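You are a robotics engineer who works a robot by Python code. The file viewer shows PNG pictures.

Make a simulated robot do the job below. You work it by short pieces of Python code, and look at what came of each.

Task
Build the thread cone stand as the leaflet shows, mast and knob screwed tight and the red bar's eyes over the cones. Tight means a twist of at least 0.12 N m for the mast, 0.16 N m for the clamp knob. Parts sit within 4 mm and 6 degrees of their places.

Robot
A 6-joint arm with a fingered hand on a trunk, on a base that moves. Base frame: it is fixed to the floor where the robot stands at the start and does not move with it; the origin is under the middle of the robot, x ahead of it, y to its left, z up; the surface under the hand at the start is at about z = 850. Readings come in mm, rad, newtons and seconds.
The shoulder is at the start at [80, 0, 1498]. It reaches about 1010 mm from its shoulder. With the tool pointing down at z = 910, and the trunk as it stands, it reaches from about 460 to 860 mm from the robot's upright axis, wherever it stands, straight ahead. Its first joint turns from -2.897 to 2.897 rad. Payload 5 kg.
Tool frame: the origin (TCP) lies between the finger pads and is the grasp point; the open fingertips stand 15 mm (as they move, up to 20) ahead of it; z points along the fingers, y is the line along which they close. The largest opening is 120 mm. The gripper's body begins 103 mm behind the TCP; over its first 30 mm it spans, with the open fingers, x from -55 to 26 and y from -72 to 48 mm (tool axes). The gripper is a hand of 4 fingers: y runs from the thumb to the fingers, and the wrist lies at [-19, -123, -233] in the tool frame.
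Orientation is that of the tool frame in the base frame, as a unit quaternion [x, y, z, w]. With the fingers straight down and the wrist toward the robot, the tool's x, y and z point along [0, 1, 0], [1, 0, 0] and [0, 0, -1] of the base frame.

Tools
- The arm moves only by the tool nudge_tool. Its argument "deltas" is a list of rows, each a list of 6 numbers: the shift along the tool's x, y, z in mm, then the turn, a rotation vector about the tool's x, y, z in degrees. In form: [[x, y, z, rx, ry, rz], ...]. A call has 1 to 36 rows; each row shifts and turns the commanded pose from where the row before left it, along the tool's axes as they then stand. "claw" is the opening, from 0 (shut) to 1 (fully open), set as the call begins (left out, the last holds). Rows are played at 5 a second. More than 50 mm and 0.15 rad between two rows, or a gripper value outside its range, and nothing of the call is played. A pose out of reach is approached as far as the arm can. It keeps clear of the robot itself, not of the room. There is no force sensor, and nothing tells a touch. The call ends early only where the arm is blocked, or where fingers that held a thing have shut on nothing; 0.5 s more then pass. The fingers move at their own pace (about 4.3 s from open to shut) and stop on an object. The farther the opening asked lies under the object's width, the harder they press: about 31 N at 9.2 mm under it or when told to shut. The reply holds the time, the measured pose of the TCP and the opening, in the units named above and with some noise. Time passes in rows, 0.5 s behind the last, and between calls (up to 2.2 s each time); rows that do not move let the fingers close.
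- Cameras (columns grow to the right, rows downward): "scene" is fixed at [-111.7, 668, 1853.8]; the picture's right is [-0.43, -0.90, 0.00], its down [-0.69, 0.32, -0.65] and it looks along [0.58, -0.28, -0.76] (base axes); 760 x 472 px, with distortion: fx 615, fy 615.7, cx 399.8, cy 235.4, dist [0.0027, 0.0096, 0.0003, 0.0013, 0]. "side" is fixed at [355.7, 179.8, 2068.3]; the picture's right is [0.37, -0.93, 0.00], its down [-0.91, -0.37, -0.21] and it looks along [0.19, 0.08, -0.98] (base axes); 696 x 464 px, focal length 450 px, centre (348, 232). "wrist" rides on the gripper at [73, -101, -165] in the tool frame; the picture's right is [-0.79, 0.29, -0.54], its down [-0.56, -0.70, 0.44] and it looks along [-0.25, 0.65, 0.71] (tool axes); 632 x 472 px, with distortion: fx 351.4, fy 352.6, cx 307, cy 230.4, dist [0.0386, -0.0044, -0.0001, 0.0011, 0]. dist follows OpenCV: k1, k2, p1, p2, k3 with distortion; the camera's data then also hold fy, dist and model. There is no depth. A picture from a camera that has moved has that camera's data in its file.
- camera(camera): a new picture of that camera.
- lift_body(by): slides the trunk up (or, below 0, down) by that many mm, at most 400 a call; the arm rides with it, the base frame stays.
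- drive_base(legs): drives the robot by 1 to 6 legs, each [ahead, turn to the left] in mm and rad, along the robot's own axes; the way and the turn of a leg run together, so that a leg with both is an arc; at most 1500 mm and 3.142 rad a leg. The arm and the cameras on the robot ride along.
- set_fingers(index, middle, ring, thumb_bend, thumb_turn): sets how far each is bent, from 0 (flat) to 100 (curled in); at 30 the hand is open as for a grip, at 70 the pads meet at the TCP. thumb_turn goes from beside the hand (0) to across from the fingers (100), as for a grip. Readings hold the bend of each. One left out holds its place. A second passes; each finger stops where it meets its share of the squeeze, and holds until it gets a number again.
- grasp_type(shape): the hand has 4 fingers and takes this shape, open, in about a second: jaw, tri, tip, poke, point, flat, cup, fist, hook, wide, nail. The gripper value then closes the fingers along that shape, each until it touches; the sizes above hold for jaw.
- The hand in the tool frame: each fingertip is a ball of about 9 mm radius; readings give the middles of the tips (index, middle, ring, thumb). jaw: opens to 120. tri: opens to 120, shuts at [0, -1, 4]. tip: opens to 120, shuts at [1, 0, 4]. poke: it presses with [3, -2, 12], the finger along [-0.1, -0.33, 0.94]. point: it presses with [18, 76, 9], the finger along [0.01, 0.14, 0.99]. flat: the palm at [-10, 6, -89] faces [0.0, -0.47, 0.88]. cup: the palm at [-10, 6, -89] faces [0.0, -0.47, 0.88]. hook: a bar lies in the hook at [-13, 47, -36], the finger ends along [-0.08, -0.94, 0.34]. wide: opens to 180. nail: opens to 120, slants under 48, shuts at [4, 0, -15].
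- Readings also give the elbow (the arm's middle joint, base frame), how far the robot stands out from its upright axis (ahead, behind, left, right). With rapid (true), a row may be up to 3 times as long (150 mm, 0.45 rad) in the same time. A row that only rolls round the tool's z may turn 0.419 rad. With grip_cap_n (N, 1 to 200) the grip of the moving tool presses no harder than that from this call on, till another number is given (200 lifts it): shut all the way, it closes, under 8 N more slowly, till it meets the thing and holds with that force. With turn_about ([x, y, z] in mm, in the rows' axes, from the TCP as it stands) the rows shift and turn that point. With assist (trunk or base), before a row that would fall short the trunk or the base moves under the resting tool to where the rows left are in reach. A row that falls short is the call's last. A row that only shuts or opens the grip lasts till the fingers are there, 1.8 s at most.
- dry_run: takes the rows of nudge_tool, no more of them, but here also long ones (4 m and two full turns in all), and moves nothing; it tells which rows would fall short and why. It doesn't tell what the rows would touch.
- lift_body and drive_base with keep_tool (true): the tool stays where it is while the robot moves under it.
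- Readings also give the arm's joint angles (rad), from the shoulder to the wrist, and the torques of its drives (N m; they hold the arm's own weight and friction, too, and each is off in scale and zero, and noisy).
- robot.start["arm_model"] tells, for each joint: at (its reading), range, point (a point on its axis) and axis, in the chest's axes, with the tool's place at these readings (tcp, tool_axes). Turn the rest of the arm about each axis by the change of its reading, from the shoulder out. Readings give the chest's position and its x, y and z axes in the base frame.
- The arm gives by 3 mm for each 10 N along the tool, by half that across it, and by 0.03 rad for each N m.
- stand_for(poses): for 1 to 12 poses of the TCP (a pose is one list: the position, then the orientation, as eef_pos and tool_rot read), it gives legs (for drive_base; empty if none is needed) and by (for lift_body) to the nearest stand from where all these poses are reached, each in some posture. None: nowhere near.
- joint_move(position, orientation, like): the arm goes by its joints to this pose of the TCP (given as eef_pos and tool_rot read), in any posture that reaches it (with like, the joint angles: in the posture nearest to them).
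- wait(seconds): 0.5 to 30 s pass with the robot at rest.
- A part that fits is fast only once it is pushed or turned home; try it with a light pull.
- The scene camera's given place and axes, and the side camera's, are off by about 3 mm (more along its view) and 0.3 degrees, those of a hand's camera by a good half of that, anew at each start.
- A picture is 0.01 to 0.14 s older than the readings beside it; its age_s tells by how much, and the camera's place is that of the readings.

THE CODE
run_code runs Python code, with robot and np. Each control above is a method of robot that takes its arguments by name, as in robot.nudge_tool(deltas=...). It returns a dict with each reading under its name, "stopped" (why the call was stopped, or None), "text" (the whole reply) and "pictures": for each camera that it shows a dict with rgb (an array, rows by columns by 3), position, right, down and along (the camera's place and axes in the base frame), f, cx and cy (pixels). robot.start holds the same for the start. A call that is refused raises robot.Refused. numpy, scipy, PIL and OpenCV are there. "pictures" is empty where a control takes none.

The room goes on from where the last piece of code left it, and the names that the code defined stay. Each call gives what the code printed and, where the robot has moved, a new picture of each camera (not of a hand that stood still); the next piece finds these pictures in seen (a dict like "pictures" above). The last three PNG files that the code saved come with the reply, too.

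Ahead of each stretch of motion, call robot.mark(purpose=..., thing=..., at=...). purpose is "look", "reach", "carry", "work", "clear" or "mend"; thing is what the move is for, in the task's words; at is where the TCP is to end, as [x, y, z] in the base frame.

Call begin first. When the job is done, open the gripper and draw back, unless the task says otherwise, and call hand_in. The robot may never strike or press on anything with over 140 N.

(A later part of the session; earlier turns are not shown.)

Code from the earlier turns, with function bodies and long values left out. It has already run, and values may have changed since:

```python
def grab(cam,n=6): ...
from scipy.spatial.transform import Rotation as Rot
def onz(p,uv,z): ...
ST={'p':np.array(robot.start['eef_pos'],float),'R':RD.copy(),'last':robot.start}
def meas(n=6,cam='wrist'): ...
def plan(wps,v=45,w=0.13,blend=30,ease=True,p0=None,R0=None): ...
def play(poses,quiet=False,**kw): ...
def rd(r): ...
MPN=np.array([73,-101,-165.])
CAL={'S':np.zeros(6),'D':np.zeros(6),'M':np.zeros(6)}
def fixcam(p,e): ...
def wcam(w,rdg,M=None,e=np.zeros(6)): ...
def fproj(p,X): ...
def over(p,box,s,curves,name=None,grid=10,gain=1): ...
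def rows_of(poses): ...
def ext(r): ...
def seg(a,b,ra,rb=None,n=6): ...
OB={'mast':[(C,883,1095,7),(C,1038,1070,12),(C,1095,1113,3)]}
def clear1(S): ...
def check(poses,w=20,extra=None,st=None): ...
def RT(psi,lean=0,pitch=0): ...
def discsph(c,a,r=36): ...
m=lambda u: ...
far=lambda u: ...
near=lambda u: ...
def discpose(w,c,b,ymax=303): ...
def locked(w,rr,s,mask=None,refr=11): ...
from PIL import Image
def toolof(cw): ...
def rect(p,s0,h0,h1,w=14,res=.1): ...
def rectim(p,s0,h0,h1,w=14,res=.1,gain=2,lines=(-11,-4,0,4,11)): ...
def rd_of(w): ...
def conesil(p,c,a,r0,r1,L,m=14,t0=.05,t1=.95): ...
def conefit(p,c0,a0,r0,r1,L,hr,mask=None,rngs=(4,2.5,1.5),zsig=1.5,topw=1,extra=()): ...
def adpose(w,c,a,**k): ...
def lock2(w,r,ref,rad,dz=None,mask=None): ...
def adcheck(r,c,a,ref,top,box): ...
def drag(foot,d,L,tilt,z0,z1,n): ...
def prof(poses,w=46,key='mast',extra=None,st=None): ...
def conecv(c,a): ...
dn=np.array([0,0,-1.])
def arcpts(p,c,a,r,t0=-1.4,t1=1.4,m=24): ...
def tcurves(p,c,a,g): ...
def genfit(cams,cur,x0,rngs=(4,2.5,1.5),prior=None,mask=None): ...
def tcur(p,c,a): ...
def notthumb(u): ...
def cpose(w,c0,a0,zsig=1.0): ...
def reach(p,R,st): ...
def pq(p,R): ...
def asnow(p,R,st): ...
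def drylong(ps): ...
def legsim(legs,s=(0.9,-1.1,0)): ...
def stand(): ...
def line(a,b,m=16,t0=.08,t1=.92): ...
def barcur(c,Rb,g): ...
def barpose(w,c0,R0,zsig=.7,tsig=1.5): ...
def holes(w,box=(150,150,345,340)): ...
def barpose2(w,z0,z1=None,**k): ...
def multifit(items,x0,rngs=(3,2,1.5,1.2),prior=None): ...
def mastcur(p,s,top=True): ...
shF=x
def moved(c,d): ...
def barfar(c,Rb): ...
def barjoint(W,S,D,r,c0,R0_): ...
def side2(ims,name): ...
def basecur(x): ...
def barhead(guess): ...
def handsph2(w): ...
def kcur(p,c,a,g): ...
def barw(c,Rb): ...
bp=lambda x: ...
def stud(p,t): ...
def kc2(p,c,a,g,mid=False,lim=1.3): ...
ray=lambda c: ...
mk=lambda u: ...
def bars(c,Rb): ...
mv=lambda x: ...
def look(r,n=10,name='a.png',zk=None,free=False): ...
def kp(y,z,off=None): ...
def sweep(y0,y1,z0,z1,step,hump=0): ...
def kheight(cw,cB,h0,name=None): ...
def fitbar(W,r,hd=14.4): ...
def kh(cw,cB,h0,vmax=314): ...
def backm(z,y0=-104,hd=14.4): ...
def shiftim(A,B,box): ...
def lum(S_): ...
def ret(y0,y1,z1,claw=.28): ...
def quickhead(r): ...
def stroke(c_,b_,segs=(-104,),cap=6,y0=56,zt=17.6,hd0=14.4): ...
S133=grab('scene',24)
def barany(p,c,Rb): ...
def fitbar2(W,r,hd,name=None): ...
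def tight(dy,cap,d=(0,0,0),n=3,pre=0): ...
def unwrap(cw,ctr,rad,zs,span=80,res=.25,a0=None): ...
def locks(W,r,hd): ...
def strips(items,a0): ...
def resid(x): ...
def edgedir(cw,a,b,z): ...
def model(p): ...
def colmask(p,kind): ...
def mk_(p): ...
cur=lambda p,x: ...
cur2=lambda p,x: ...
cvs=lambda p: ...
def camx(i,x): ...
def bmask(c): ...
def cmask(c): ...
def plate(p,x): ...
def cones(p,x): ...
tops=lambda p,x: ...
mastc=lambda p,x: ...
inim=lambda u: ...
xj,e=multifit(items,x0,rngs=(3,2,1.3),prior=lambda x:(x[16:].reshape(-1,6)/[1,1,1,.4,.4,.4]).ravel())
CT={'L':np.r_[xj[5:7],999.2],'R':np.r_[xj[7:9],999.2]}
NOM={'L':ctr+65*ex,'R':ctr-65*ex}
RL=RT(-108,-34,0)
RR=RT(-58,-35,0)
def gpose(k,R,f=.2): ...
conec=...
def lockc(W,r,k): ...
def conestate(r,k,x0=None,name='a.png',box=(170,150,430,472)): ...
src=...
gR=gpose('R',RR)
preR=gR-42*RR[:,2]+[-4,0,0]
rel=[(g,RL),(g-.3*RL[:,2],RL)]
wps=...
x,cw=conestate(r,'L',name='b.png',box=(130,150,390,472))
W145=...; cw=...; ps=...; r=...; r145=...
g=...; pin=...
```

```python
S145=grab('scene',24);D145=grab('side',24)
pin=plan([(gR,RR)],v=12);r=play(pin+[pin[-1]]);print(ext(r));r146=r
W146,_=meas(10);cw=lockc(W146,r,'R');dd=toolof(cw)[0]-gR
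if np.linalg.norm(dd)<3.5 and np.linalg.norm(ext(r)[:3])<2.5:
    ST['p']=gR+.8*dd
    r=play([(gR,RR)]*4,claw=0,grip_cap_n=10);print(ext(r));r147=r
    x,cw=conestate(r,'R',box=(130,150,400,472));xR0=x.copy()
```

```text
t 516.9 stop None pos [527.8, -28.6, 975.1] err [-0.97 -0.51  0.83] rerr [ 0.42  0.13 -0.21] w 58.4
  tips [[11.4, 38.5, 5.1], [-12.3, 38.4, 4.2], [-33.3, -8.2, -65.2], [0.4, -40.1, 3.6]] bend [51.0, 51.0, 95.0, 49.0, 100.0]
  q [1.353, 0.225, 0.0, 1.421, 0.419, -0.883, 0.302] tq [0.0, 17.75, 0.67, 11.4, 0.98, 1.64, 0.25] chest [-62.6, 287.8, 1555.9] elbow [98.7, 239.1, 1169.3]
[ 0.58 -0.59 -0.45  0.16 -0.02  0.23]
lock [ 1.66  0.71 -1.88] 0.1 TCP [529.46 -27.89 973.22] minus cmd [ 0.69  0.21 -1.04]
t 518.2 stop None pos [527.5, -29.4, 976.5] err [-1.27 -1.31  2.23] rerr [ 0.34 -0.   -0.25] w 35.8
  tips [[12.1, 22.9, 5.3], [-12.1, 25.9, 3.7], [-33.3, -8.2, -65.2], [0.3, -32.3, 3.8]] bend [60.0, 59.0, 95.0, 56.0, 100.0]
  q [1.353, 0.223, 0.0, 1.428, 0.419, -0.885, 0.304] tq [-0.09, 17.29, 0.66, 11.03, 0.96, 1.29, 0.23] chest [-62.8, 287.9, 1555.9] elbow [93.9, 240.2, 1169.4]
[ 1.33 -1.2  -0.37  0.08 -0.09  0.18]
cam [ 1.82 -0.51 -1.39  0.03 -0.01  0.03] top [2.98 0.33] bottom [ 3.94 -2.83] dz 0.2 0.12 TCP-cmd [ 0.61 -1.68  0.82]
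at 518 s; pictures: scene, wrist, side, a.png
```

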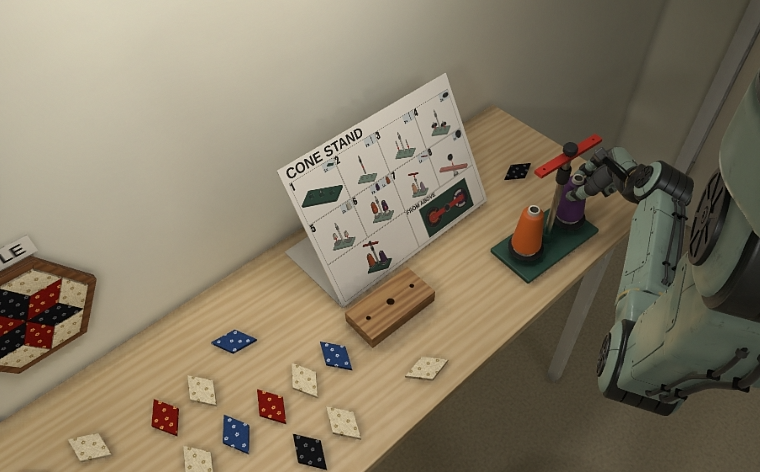

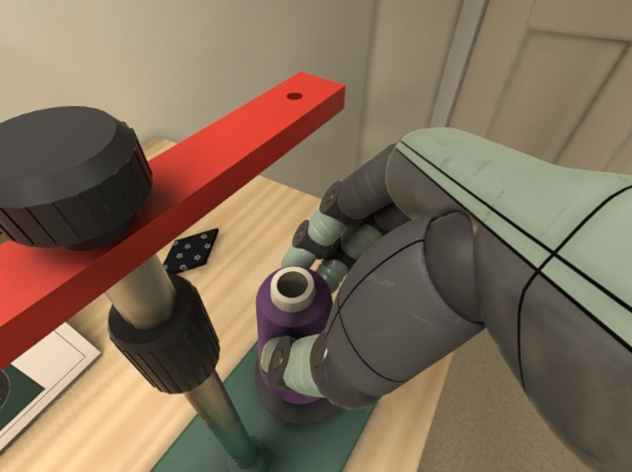

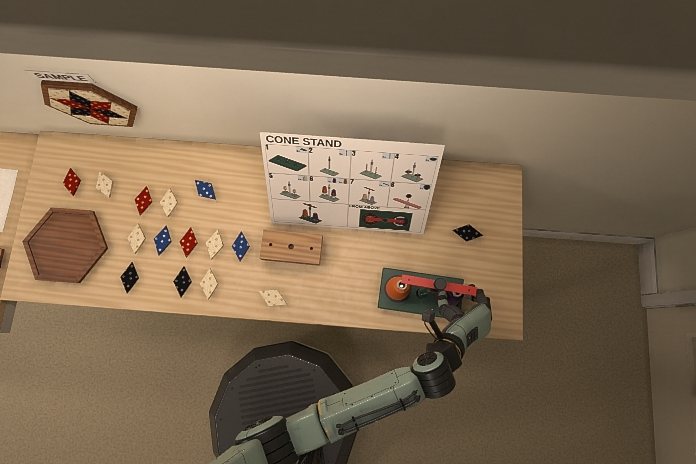

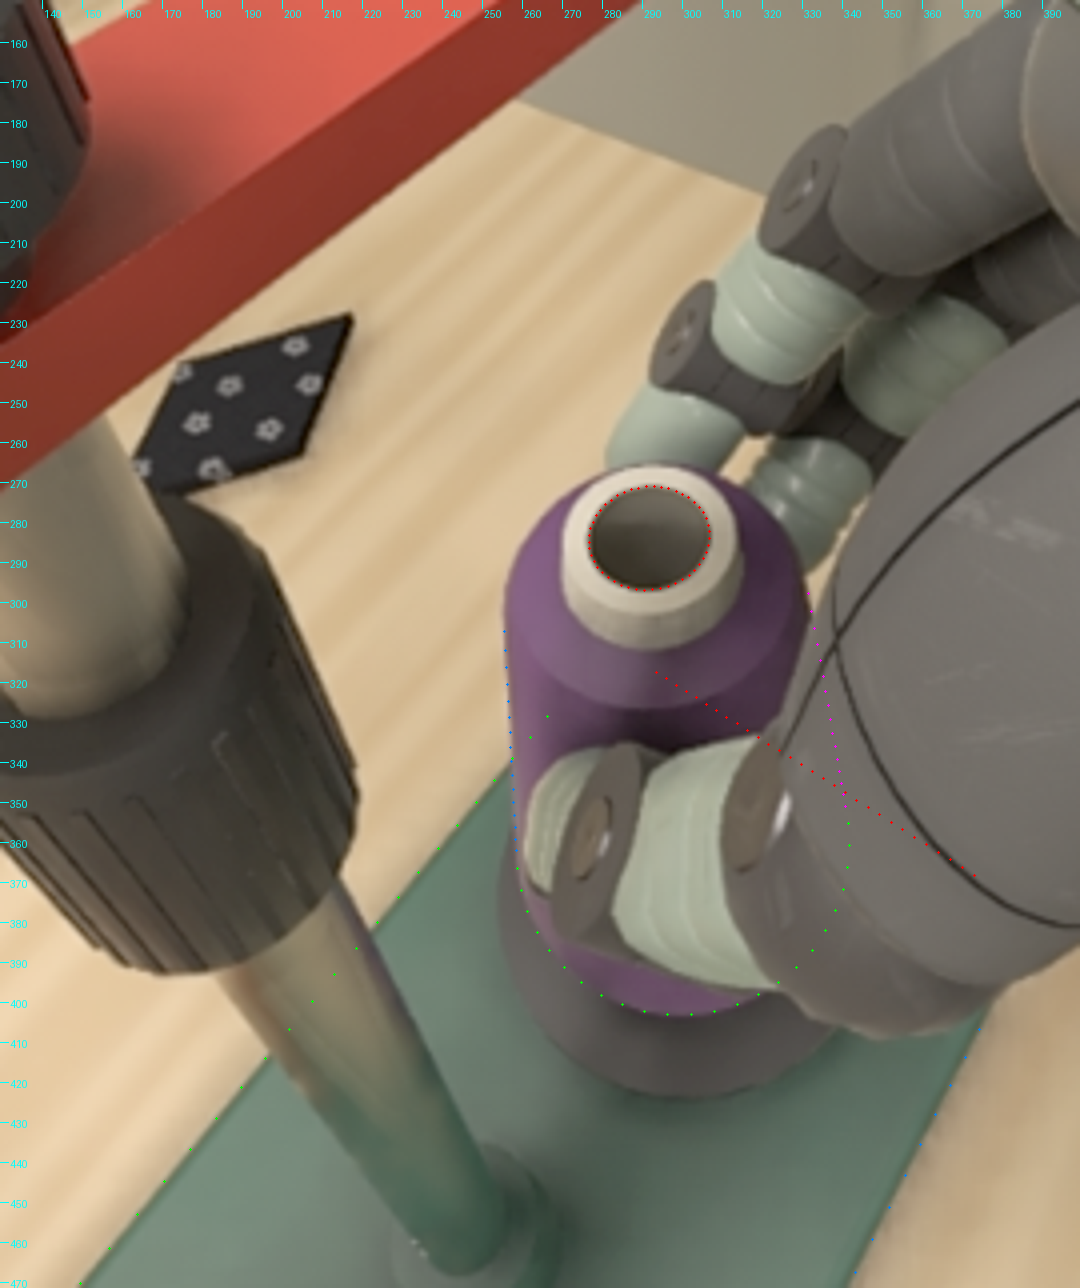

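```python
g=ST['p'].copy()
r=play([(g+d,RR) for d in([-.8,.2,.6],[-1.6,.5,1.3],[-2.5,.9,1.6],[-3.1,1.2,1.5],[-3.2,1.2,.7],[-3.2,1.2,-.3],[-3.2,1.2,-.7])]);print(ext(r));r148=r
x,cw=conestate(r,'R',x0=np.r_[xR0[6:8]+[-3,1],xR0[8:10]+[-3,1.5],.2],box=(130,150,400,472))
def scenecones(S,name):
    cs=fixcam(S,CAL['S']);mv=lambda x:moved(cs,x[0]*cs['right']+x[1]*cs['down'])
    return cs
S148=grab('scene',24);cs=fixcam(S148,CAL['S'])
side2([over(fixcam(S_,CAL['S']),(500,160,605,270),8,conec(cs,np.r_[NOM['L'],999.2])+conec(cs,np.r_[NOM['R'],999.2]),gain=1.7) for S_ in(S133,S148)],'b.png')
```

```text
t 520.1 stop None pos [524.4, -27.5, 976.0] err [-1.17 -0.61  2.43] rerr [ 0.34 -0.   -0.25] w 35.6
  tips [[12.0, 24.4, 3.9], [-11.0, 24.2, 5.1], [-33.3, -5.4, -77.1], [1.1, -29.5, 3.1]] bend [60.0, 59.0, 100.0, 57.0, 100.0]
  q [1.354, 0.216, 0.0, 1.435, 0.419, -0.888, 0.302] tq [-0.11, 17.13, 0.64, 10.79, 0.95, 1.42, 0.22] chest [-62.7, 287.9, 1555.9] elbow [91.2, 242.5, 1167.8]
[ 0.25 -0.59  0.62  0.08 -0.03  0.16]
cam [ 2.41 -0.04 -1.24  0.08  0.03  0.04] top [-0.16  2.24] bottom [3.28 1.15] dz 0.2 0.11 TCP-cmd [ 1.2  -0.35  1.07]
at 520 s; pictures: scene, wrist, side, a.png, b.png
```

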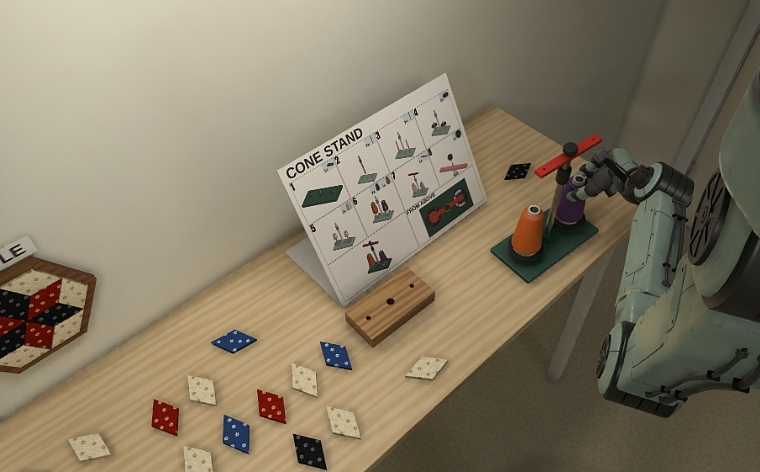

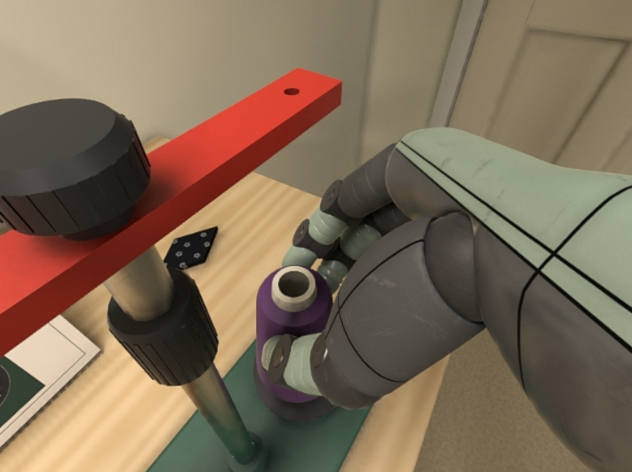

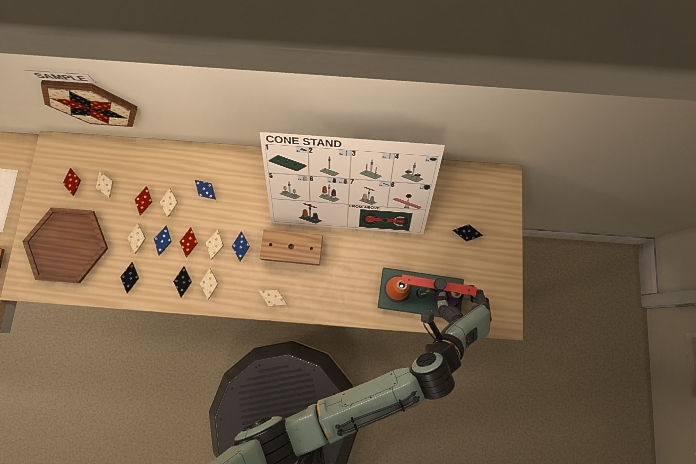

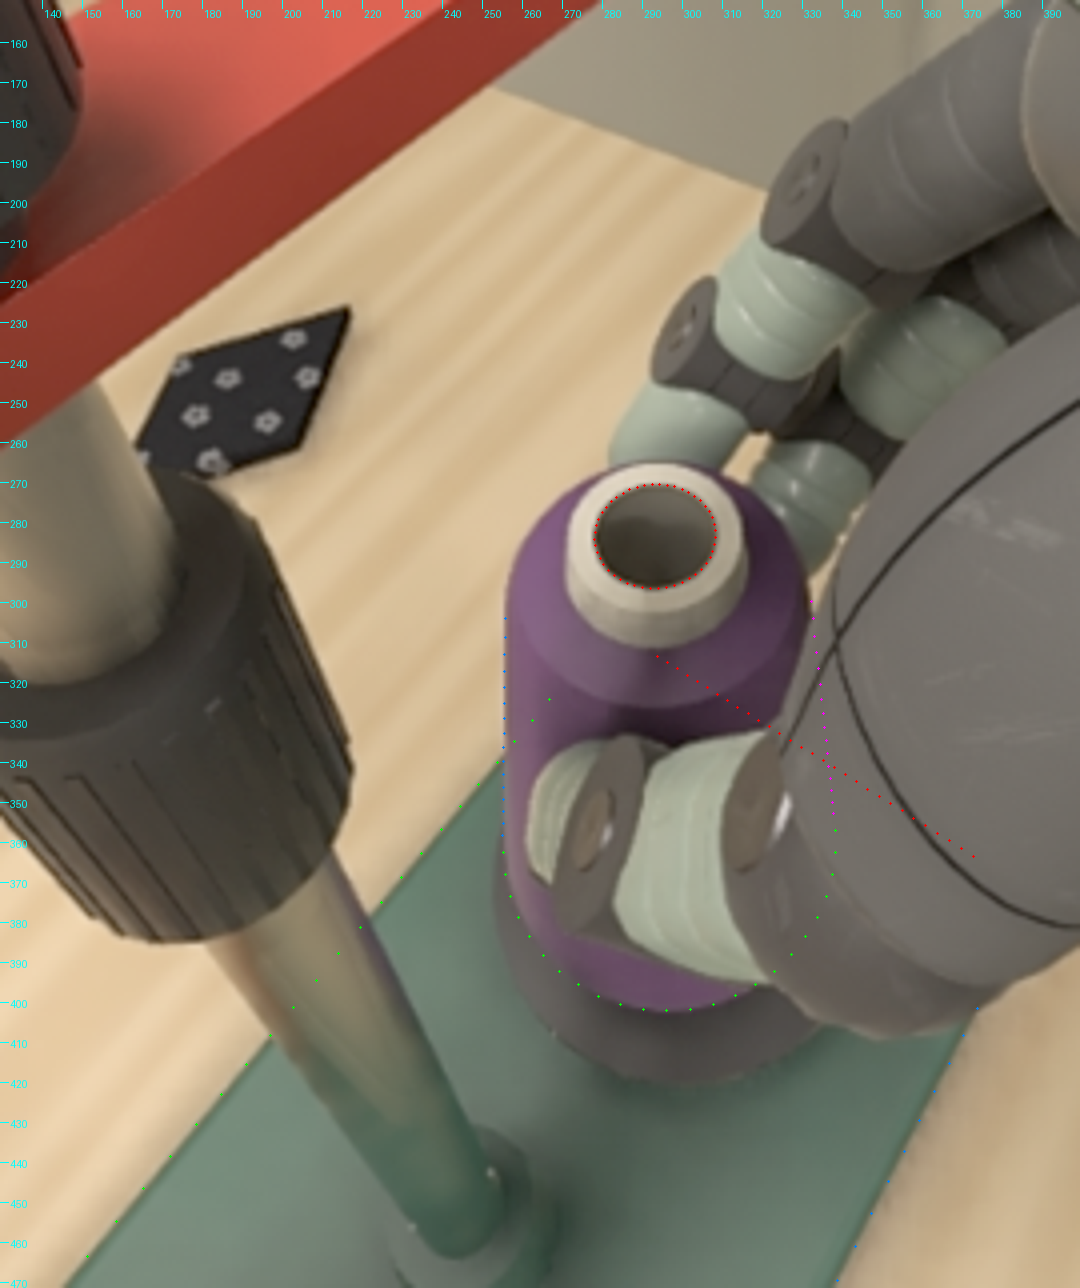

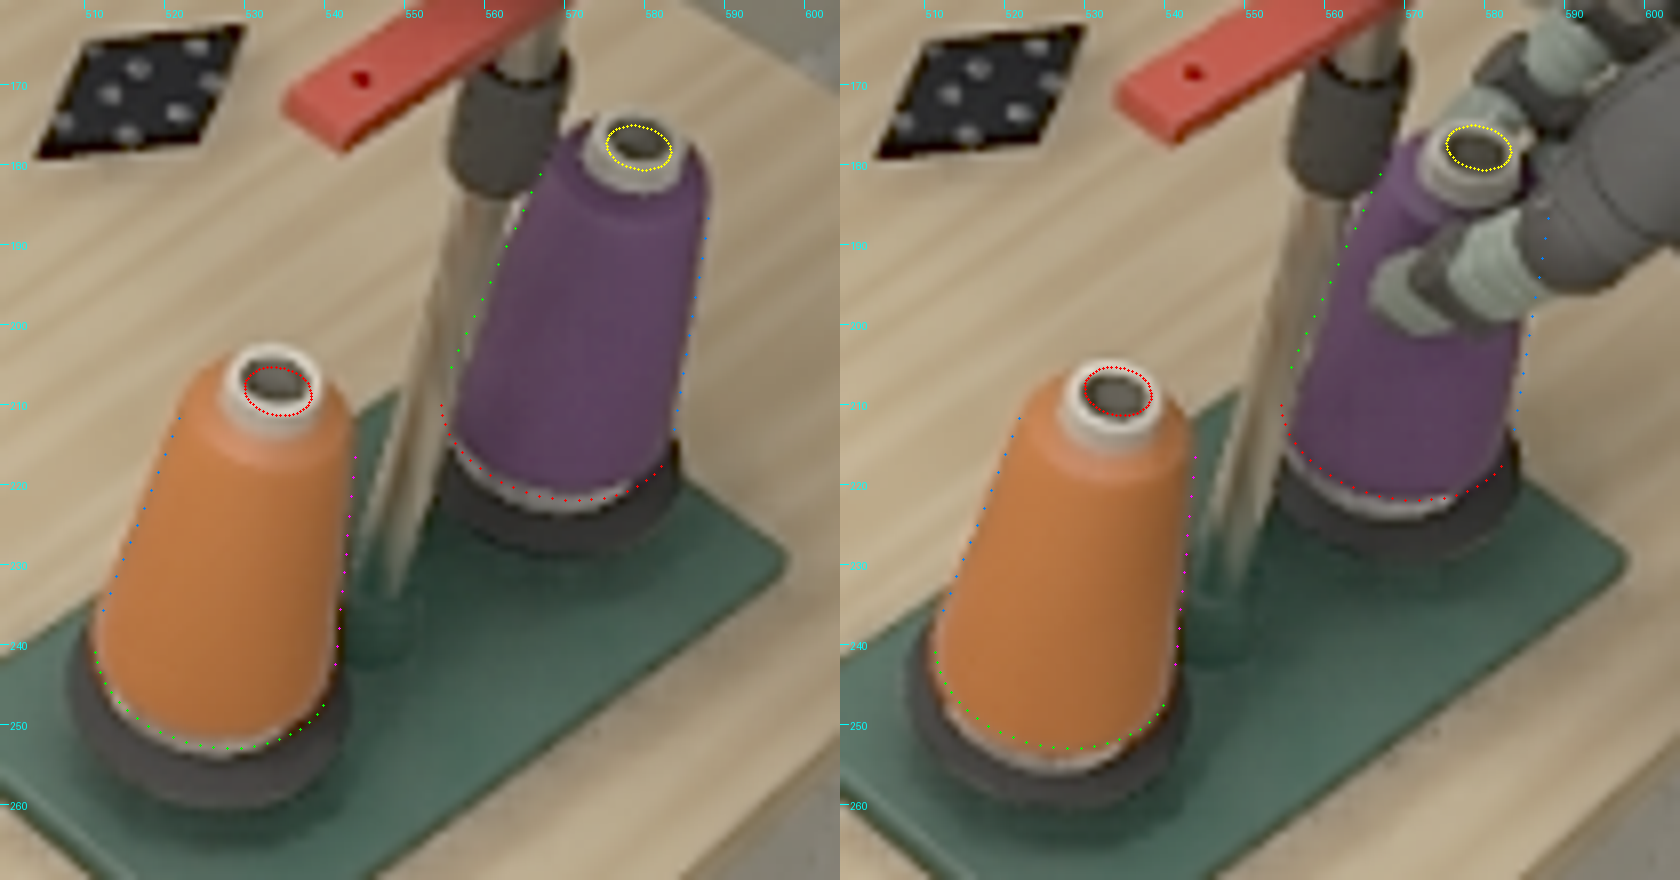

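```python
src2=src.replace("def conestate(r,k,","def conestate(r,k,W=None,").replace("W,_=meas(12);","W=meas(12)[0] if W is None else W;");exec(src2)
x,_=conestate(r146,'R',W=W146,name=None);print('known',CT['R'][:2]-NOM['R'])
x,_=conestate(r145,'R',W=W145,name=None)
def scshift(A,B,box,P):
    d,cc=shiftim(A,B,box);u=fproj(cs,P[None])[0];return np.round((onz(cs,u+d,P[2])-P)[:2],2),cc
print('purple foot',scshift(S145,S148,(556,212,580,226),np.r_[NOM['R'],898]),'orange foot',scshift(S133,S148,(512,240,538,257),np.r_[NOM['L'],898]),'orange top',scshift(S133,S148,(525,200,542,216),np.r_[NOM['L'],995]))
def scfoot(S,k,d0):
    c=fixcam(S,CAL['S']);x,e=genfit([c],lambda p,x:[arcpts(p,np.r_[NOM[k]+x,901.4],dn,30,-1.4,1.4,30)],d0,rngs=(2,1.2,1));return x,round(e,2)
for k in 'LR':print(k,[scfoot(S_,k,[1,0]) for S_ in(S133,S145,S148)])
```

```text
cam [ 1.38  0.06 -0.89  0.08 -0.02  0.1 ] top [ 3.4  -1.86] bottom [ 4.43 -2.17] dz 0.2 0.1 TCP-cmd [ 3.78 -1.24  0.56]
known [ 3.11 -1.27]
cam [ 2.89 -0.04 -1.61  0.01  0.    0.02] top [ 3.5  -3.38] bottom [ 4.08 -3.64] dz 0.2 0.09 TCP-cmd [-21.66 -15.57  31.5 ]
purple foot (array([-0.75,  3.27]), 0.953) orange foot (array([-4.71,  2.92]), 0.985) orange top (array([-4.27,  3.15]), 0.968)
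L [(array([0.12, 3.41]), 0.29), (array([-1.83,  2.47]), 0.17), (array([-1.84,  2.47]), 0.18)]
R [(array([-1.01,  5.87]), 0.2), (array([-1.04,  5.74]), 0.28), (array([1.03, 1.61]), 0.19)]
at 520 s; pictures: none, as the robot has not moved
```

```python
g=ST['p'].copy();rvv=np.array([.008,.027,0]);dd=np.array([-.3,-2.2,0])
ps=[(g+dd*t+[0,0,z],Rot.from_rotvec(rvv*t).as_matrix()@RR) for t,z in((.15,.9),(.5,1.5),(.85,1.5),(1,1.),(1,0),(1,-.9),(1,-1.2))]
r=play(ps);print(ext(r));r149=r
x,cw=conestate(r,'R',x0=np.r_[.3,0,1.3,-.5,.2],box=(130,150,400,472));print('less bias: top',x[6:8]-[.3,-.6],'foot',x[8:10]-[1.3,-.9])
S149=grab('scene',24);print('purple foot',scshift(S145,S149,(556,212,580,226),np.r_[NOM['R'],898])[0]+[3.11,-1.27])
```

```text
t 522.0 stop None pos [525.0, -30.6, 976.0] err [-0.27 -1.51  3.63] rerr [ 0.58 -0.33 -0.43] w 35.7
  tips [[10.9, 23.9, 3.6], [-10.7, 24.9, 4.1], [-33.3, -5.4, -77.1], [1.1, -29.5, 3.1]] bend [60.0, 59.0, 100.0, 57.0, 100.0]
  q [1.356, 0.232, 0.0, 1.424, 0.401, -0.916, 0.316] tq [0.25, 16.43, 0.71, 9.9, 0.73, 1.18, 0.08] chest [-62.9, 288.0, 1555.9] elbow [98.8, 235.2, 1170.5]
[ 0.55 -0.09  2.38  0.05  0.03 -0.01]
cam [ 1.7  -1.06 -1.81 -0.01  0.05  0.14] top [ 0.39 -2.38] bottom [ 1.55 -2.28] dz 0.2 0.12 TCP-cmd [ 1.44 -2.41  1.76]
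less bias: top [ 0.09 -1.78] foot [ 0.25 -1.38]
purple foot [0.2  0.33]
at 522 s; pictures: scene, wrist, side, a.png
```

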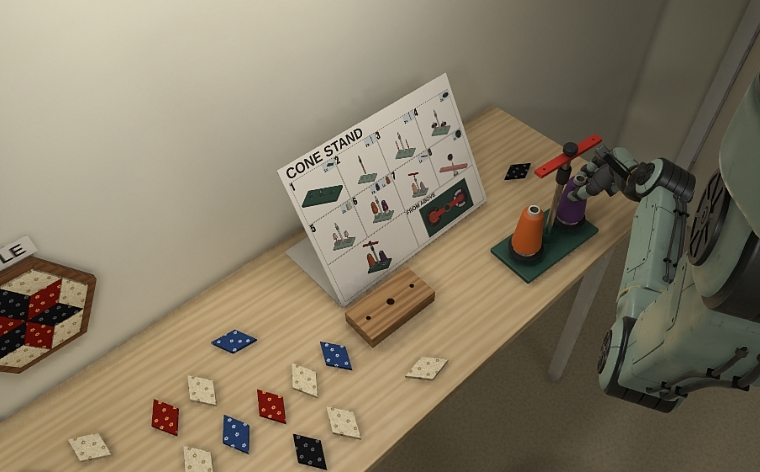

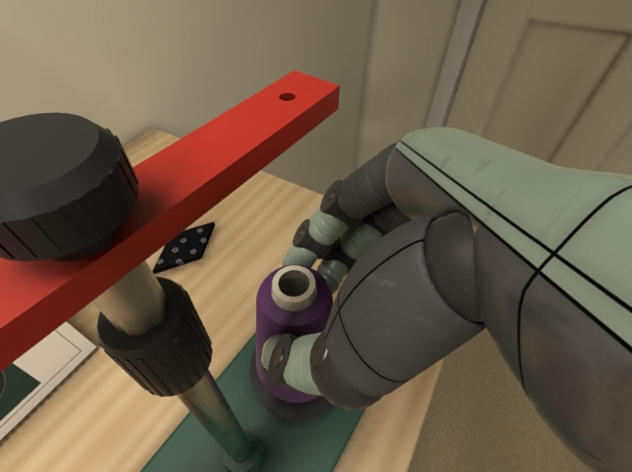

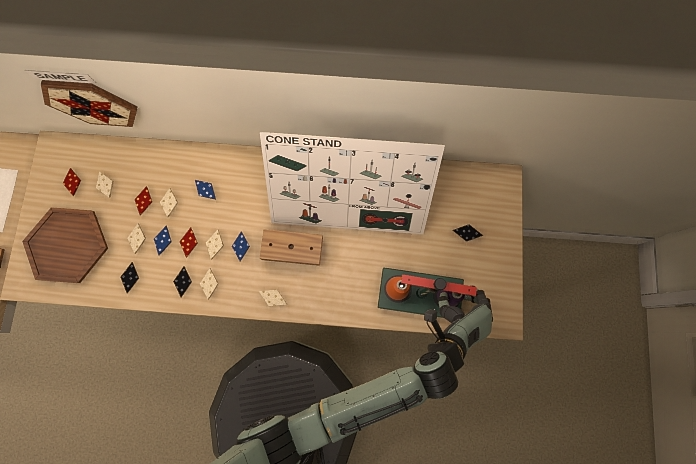

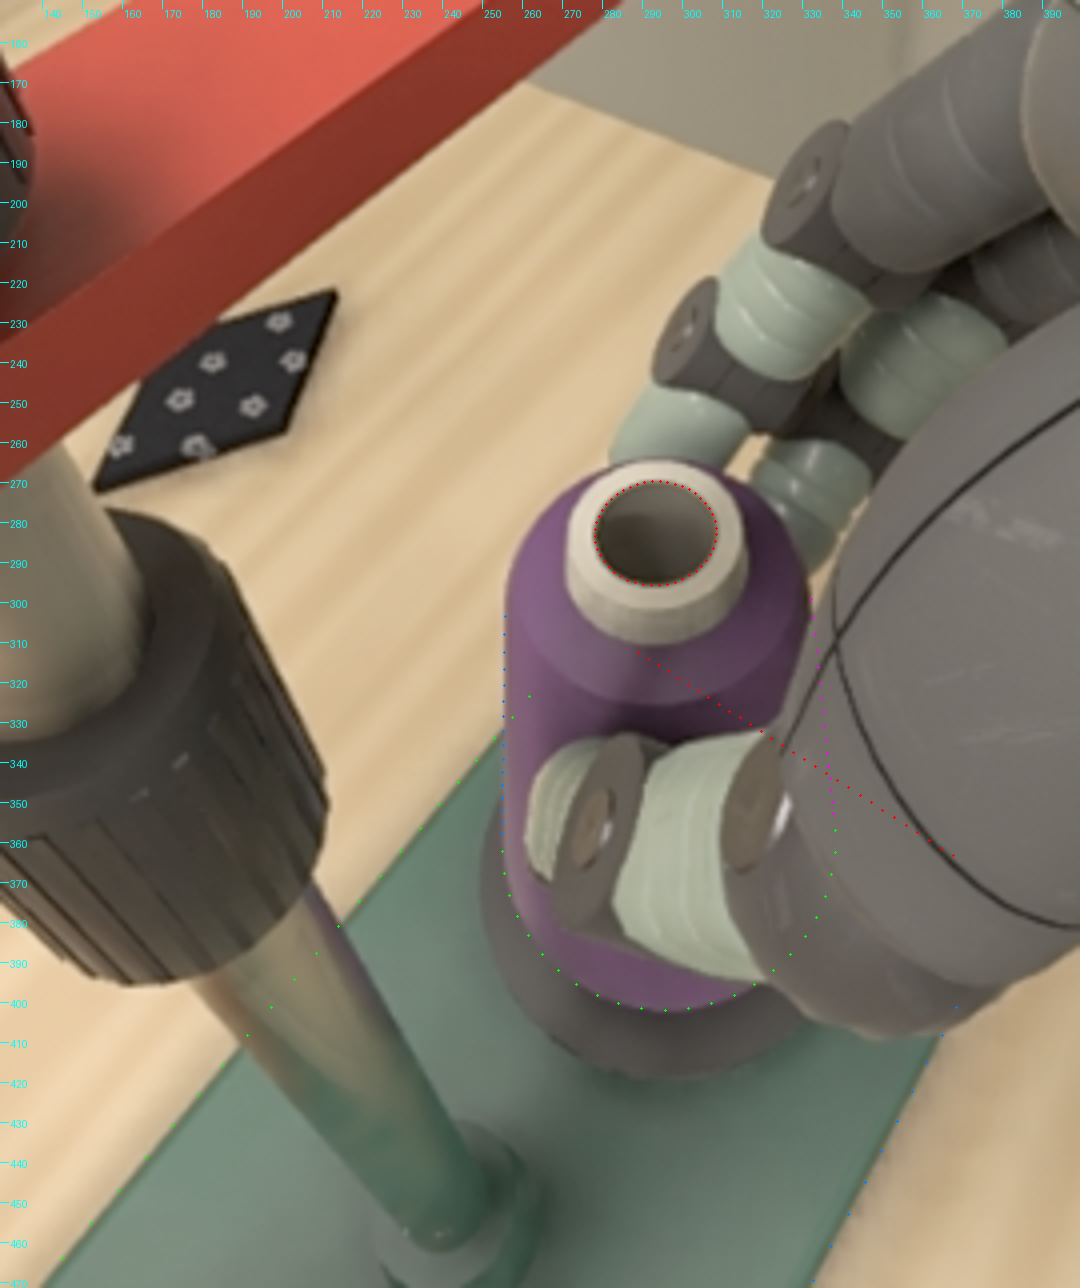

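```python
CT['R']=np.r_[NOM['R']+[.2,-.8],999.2];OB['coneR']=[(CT['R'],z,z+7,30-(z-901)*.11) for z in np.arange(901,990,7)]+[(CT['R'],985,1000,12)]
ST['p']=ST['p']+[1.2,-1.6,.8];g=ST['p'].copy();Rn=ST['R'];zz=Rn[:,2]
a=[(g,Rn)]*3+[(g-4*zz+[-1,-.5,0],Rn),(g-16*zz+[-4,-2,0],Rn),(g-36*zz+[-8,-5,0],Rn),(g-60*zz+[-14,-9,0],Rn)]
pe=np.array([415,-125,1085.])
b=plan([(pe,Rn)],v=22,p0=a[-1][0],R0=Rn)
check(a,59);check(b,120);d=robot.dry_run(deltas=rows_of(a+b));print(d['text'][:200])
if d['text'].startswith('every row'):
    robot.mark(purpose='clear',thing='purple cone',at=pe.tolist())
    r=play(a,claw=.49)
    if not r['stopped']: r=play(b+[b[-1]]*2,claw=1)
    r150=r
```

```text
n 7 ik 0.0 [ 1.46  0.23  0.    1.58  0.44 -1.09  0.27] {'mast': (17.9, 2), 'coneL': (66.5, 0), 'coneR': (2.9, 2), 'bar': (27.9, 0), 'leaflet': (205.3, 2), 'wall': (362.3, 0)}
n 8 ik 0.0 [ 1.66  0.3   0.    1.66  0.53 -1.31  0.16] {'mast': (57.5, 0), 'coneL': (92.6, 0), 'coneR': (64.2, 0), 'bar': (69.9, 0), 'leaflet': (283.9, 0), 'wall': (408.7, 0)}
every row is in reach
fingertips at the last pose, as now bent (base frame): [[435.0, -139.0, 1088.0], [420.0, -149.0, 1076.0], [350.0, -159.0, 1132.0], [399.0, -98.0, 1085.0]]
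t 524.9 stop None pos [482.8, -58.9, 1024.1] err [-1.82 -0.57  1.16] rerr [ 0.55 -0.22 -0.42] w 58.9
  tips [[12.2, 37.7, 5.5], [-11.8, 38.5, 5.4], [-33.6, -8.2, -65.6], [-0.4, -40.1, 3.6]] bend [51.0, 50.0, 95.0, 50.0, 100.0]
  q [1.461, 0.218, 0.0, 1.587, 0.44, -1.093, 0.274] tq [0.68, 17.64, 0.7, 10.95, 1.2, 1.46, 0.18] chest [-63.0, 287.6, 1555.9] elbow [85.1, 231.7, 1167.5]
t 527.0 stop None pos [411.6, -126.1, 1084.3] err [-3.4 -1.1 -0.7] rerr [ 0.55 -0.22 -0.42] w 116.4
  tips [[10.6, 69.8, 4.1], [-10.5, 69.6, 5.5], [-33.6, -8.2, -65.6], [0.5, -69.9, 1.7]] bend [31.0, 30.0, 95.0, 25.0, 97.0]
  q [1.663, 0.297, 0.0, 1.66, 0.541, -1.318, 0.169] tq [-0.34, 19.43, 0.63, 10.47, 1.25, 1.4, 0.2] chest [-62.7, 287.8, 1555.9] elbow [74.4, 191.3, 1181.5]
at 527 s; pictures: scene, wrist, side
```

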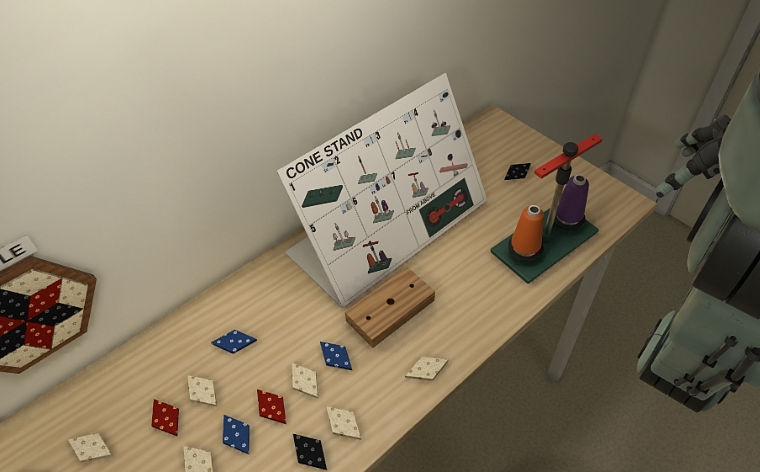

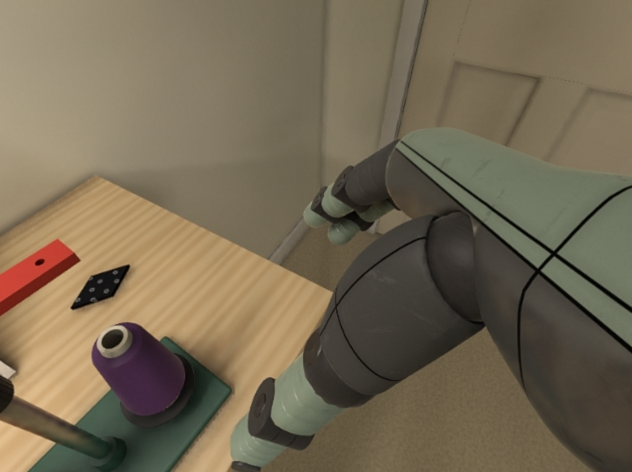

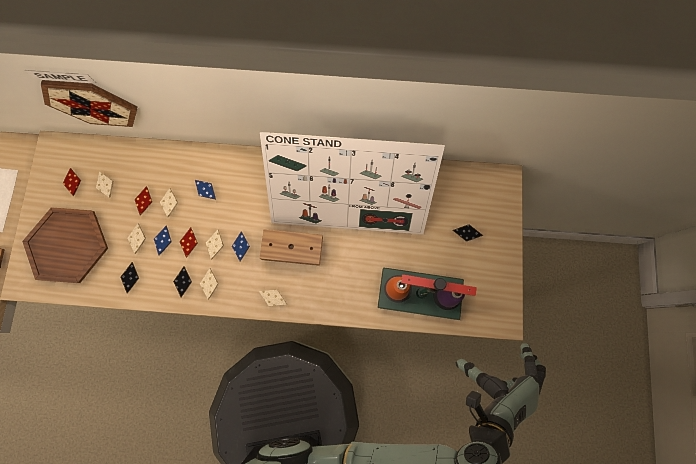

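```python
h,SF,DF=barhead(13)
cs=fixcam(SF,CAL['S']);cd=fixcam(DF,CAL['D'])
print('orange top/foot',scshift(S133,SF,(525,200,542,216),np.r_[NOM['L'],995])[0]+[3.72,-1.17],scshift(S133,SF,(512,240,538,257),np.r_[NOM['L'],898])[0]+[3.72,-1.17])
print('purple top/foot',scshift(S133,SF,(571,171,587,186),np.r_[NOM['R'],995])[0]+[3.11,-1.27],scshift(S133,SF,(556,212,580,226),np.r_[NOM['R'],898])[0]+[3.11,-1.27])
print('base shift px',shiftim(S133,SF,(488,258,545,285)))
WF,_=meas(10);cwf=wcam(WF,rd(r150))
cv=lambda p:conec(p,np.r_[NOM['L'],999.2])+conec(p,np.r_[NOM['R'],999.2])
side2([over(cs,(485,125,610,288),6,cv(cs),gain=1.6),over(cd,(372,250,488,330),9,cv(cd),gain=1.5)],'a.png')
ims=[]
for k,F_ in(('scene',SF),('side',DF)):
    A=robot.start['pictures'][k]['rgb'];ims.append(Image.fromarray(np.vstack([A,F_['rgb']])))
side2(ims,'b.png')
```

```text
bar heading - base -1.87 coarse -1.3499999999999996 [ 0.1  -0.4  -0.07 11.98 -0.02 -0.57] 0.11
orange top/foot [-0.54  1.95] [-1.    1.83]
purple top/foot [0.59 0.68] [0.35 0.51]
base shift px (array([-0.07, -0.08], dtype=float32), 0.998)
at 527 s; pictures: h.png, a.png, b.png
```

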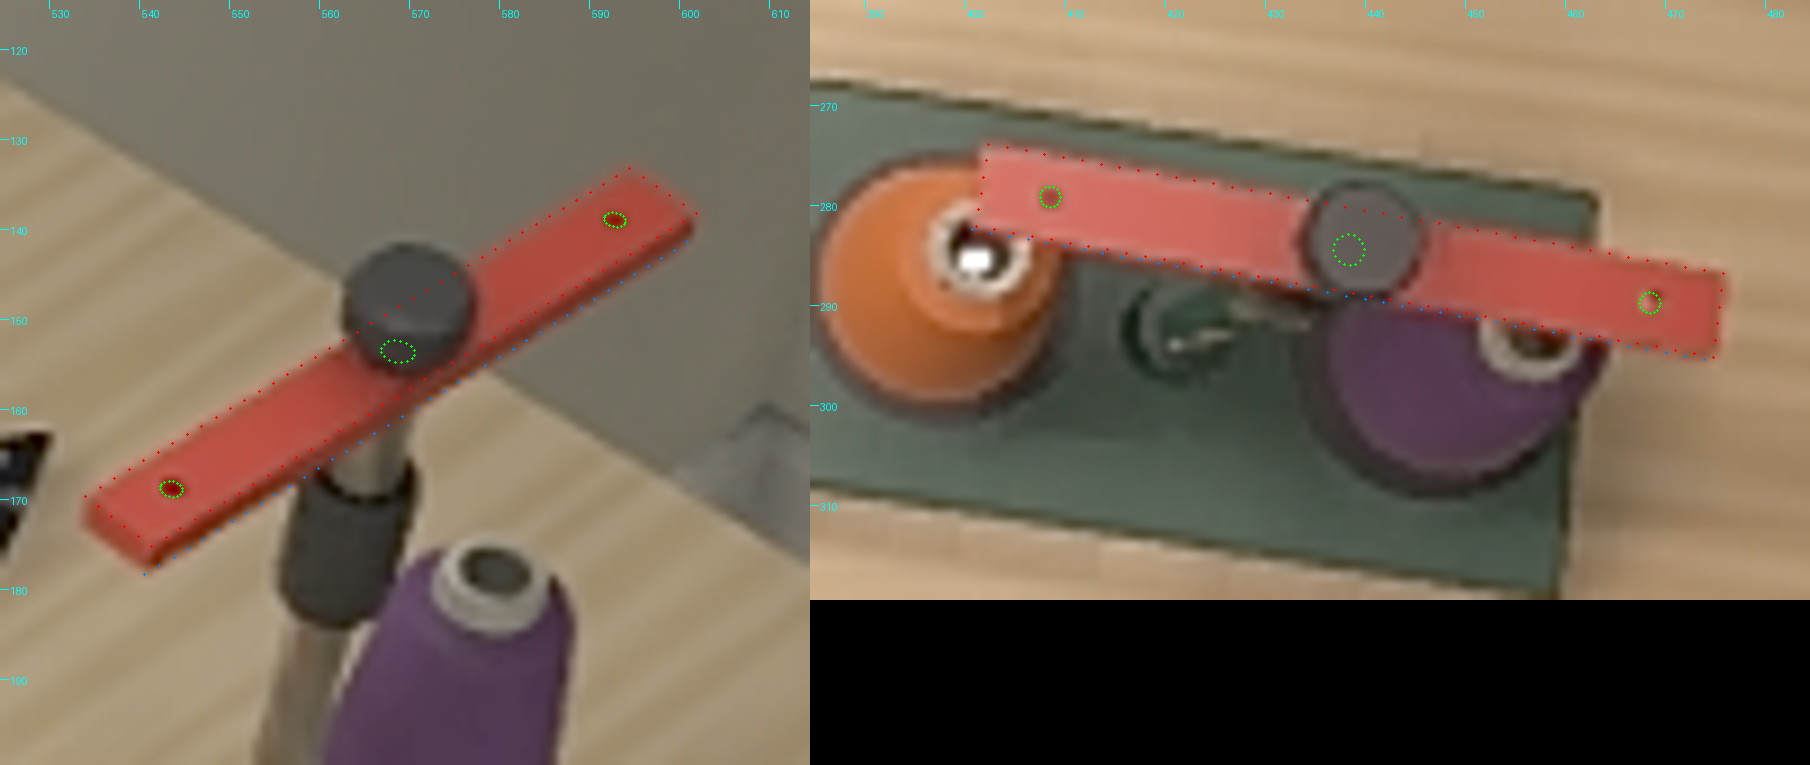

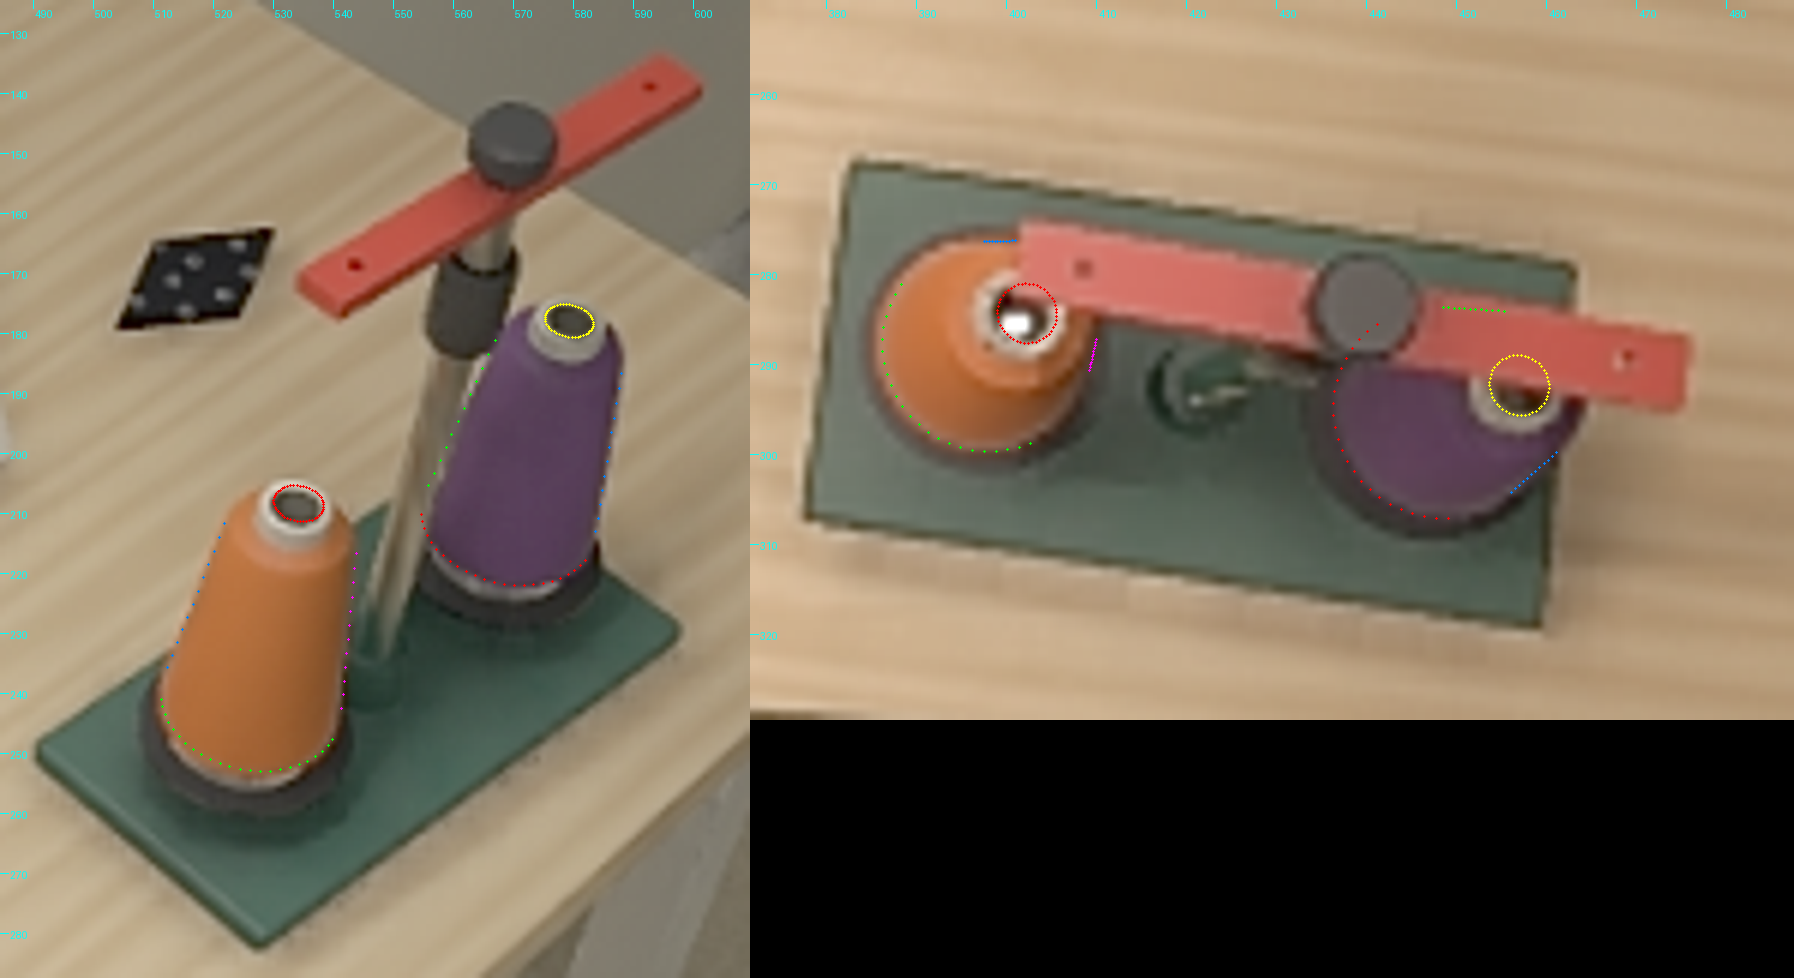

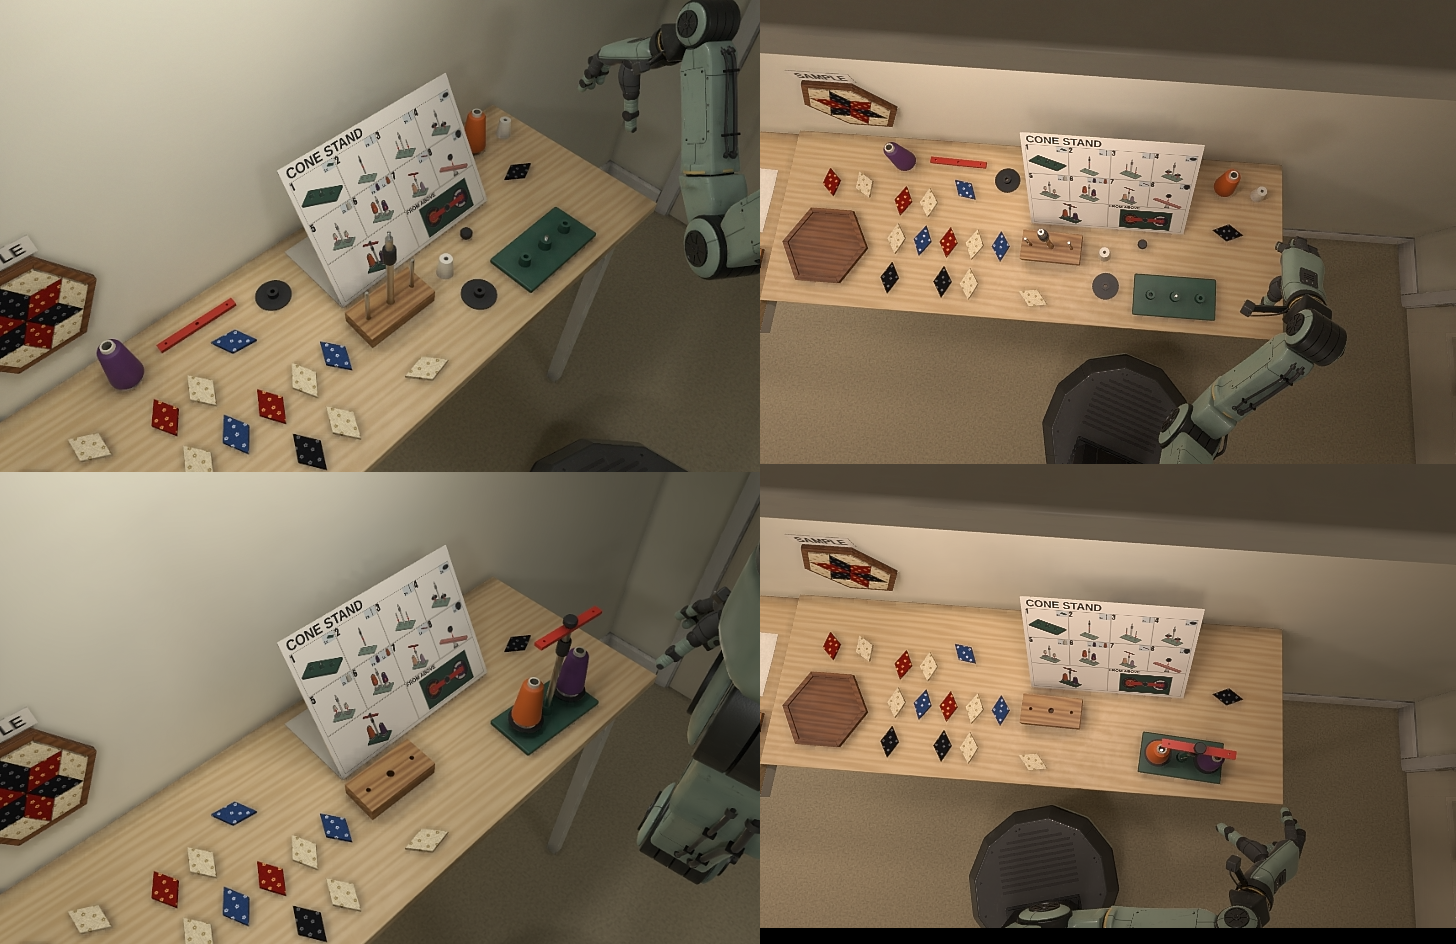

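Request:
hand_in()

```text
Handed in.
```

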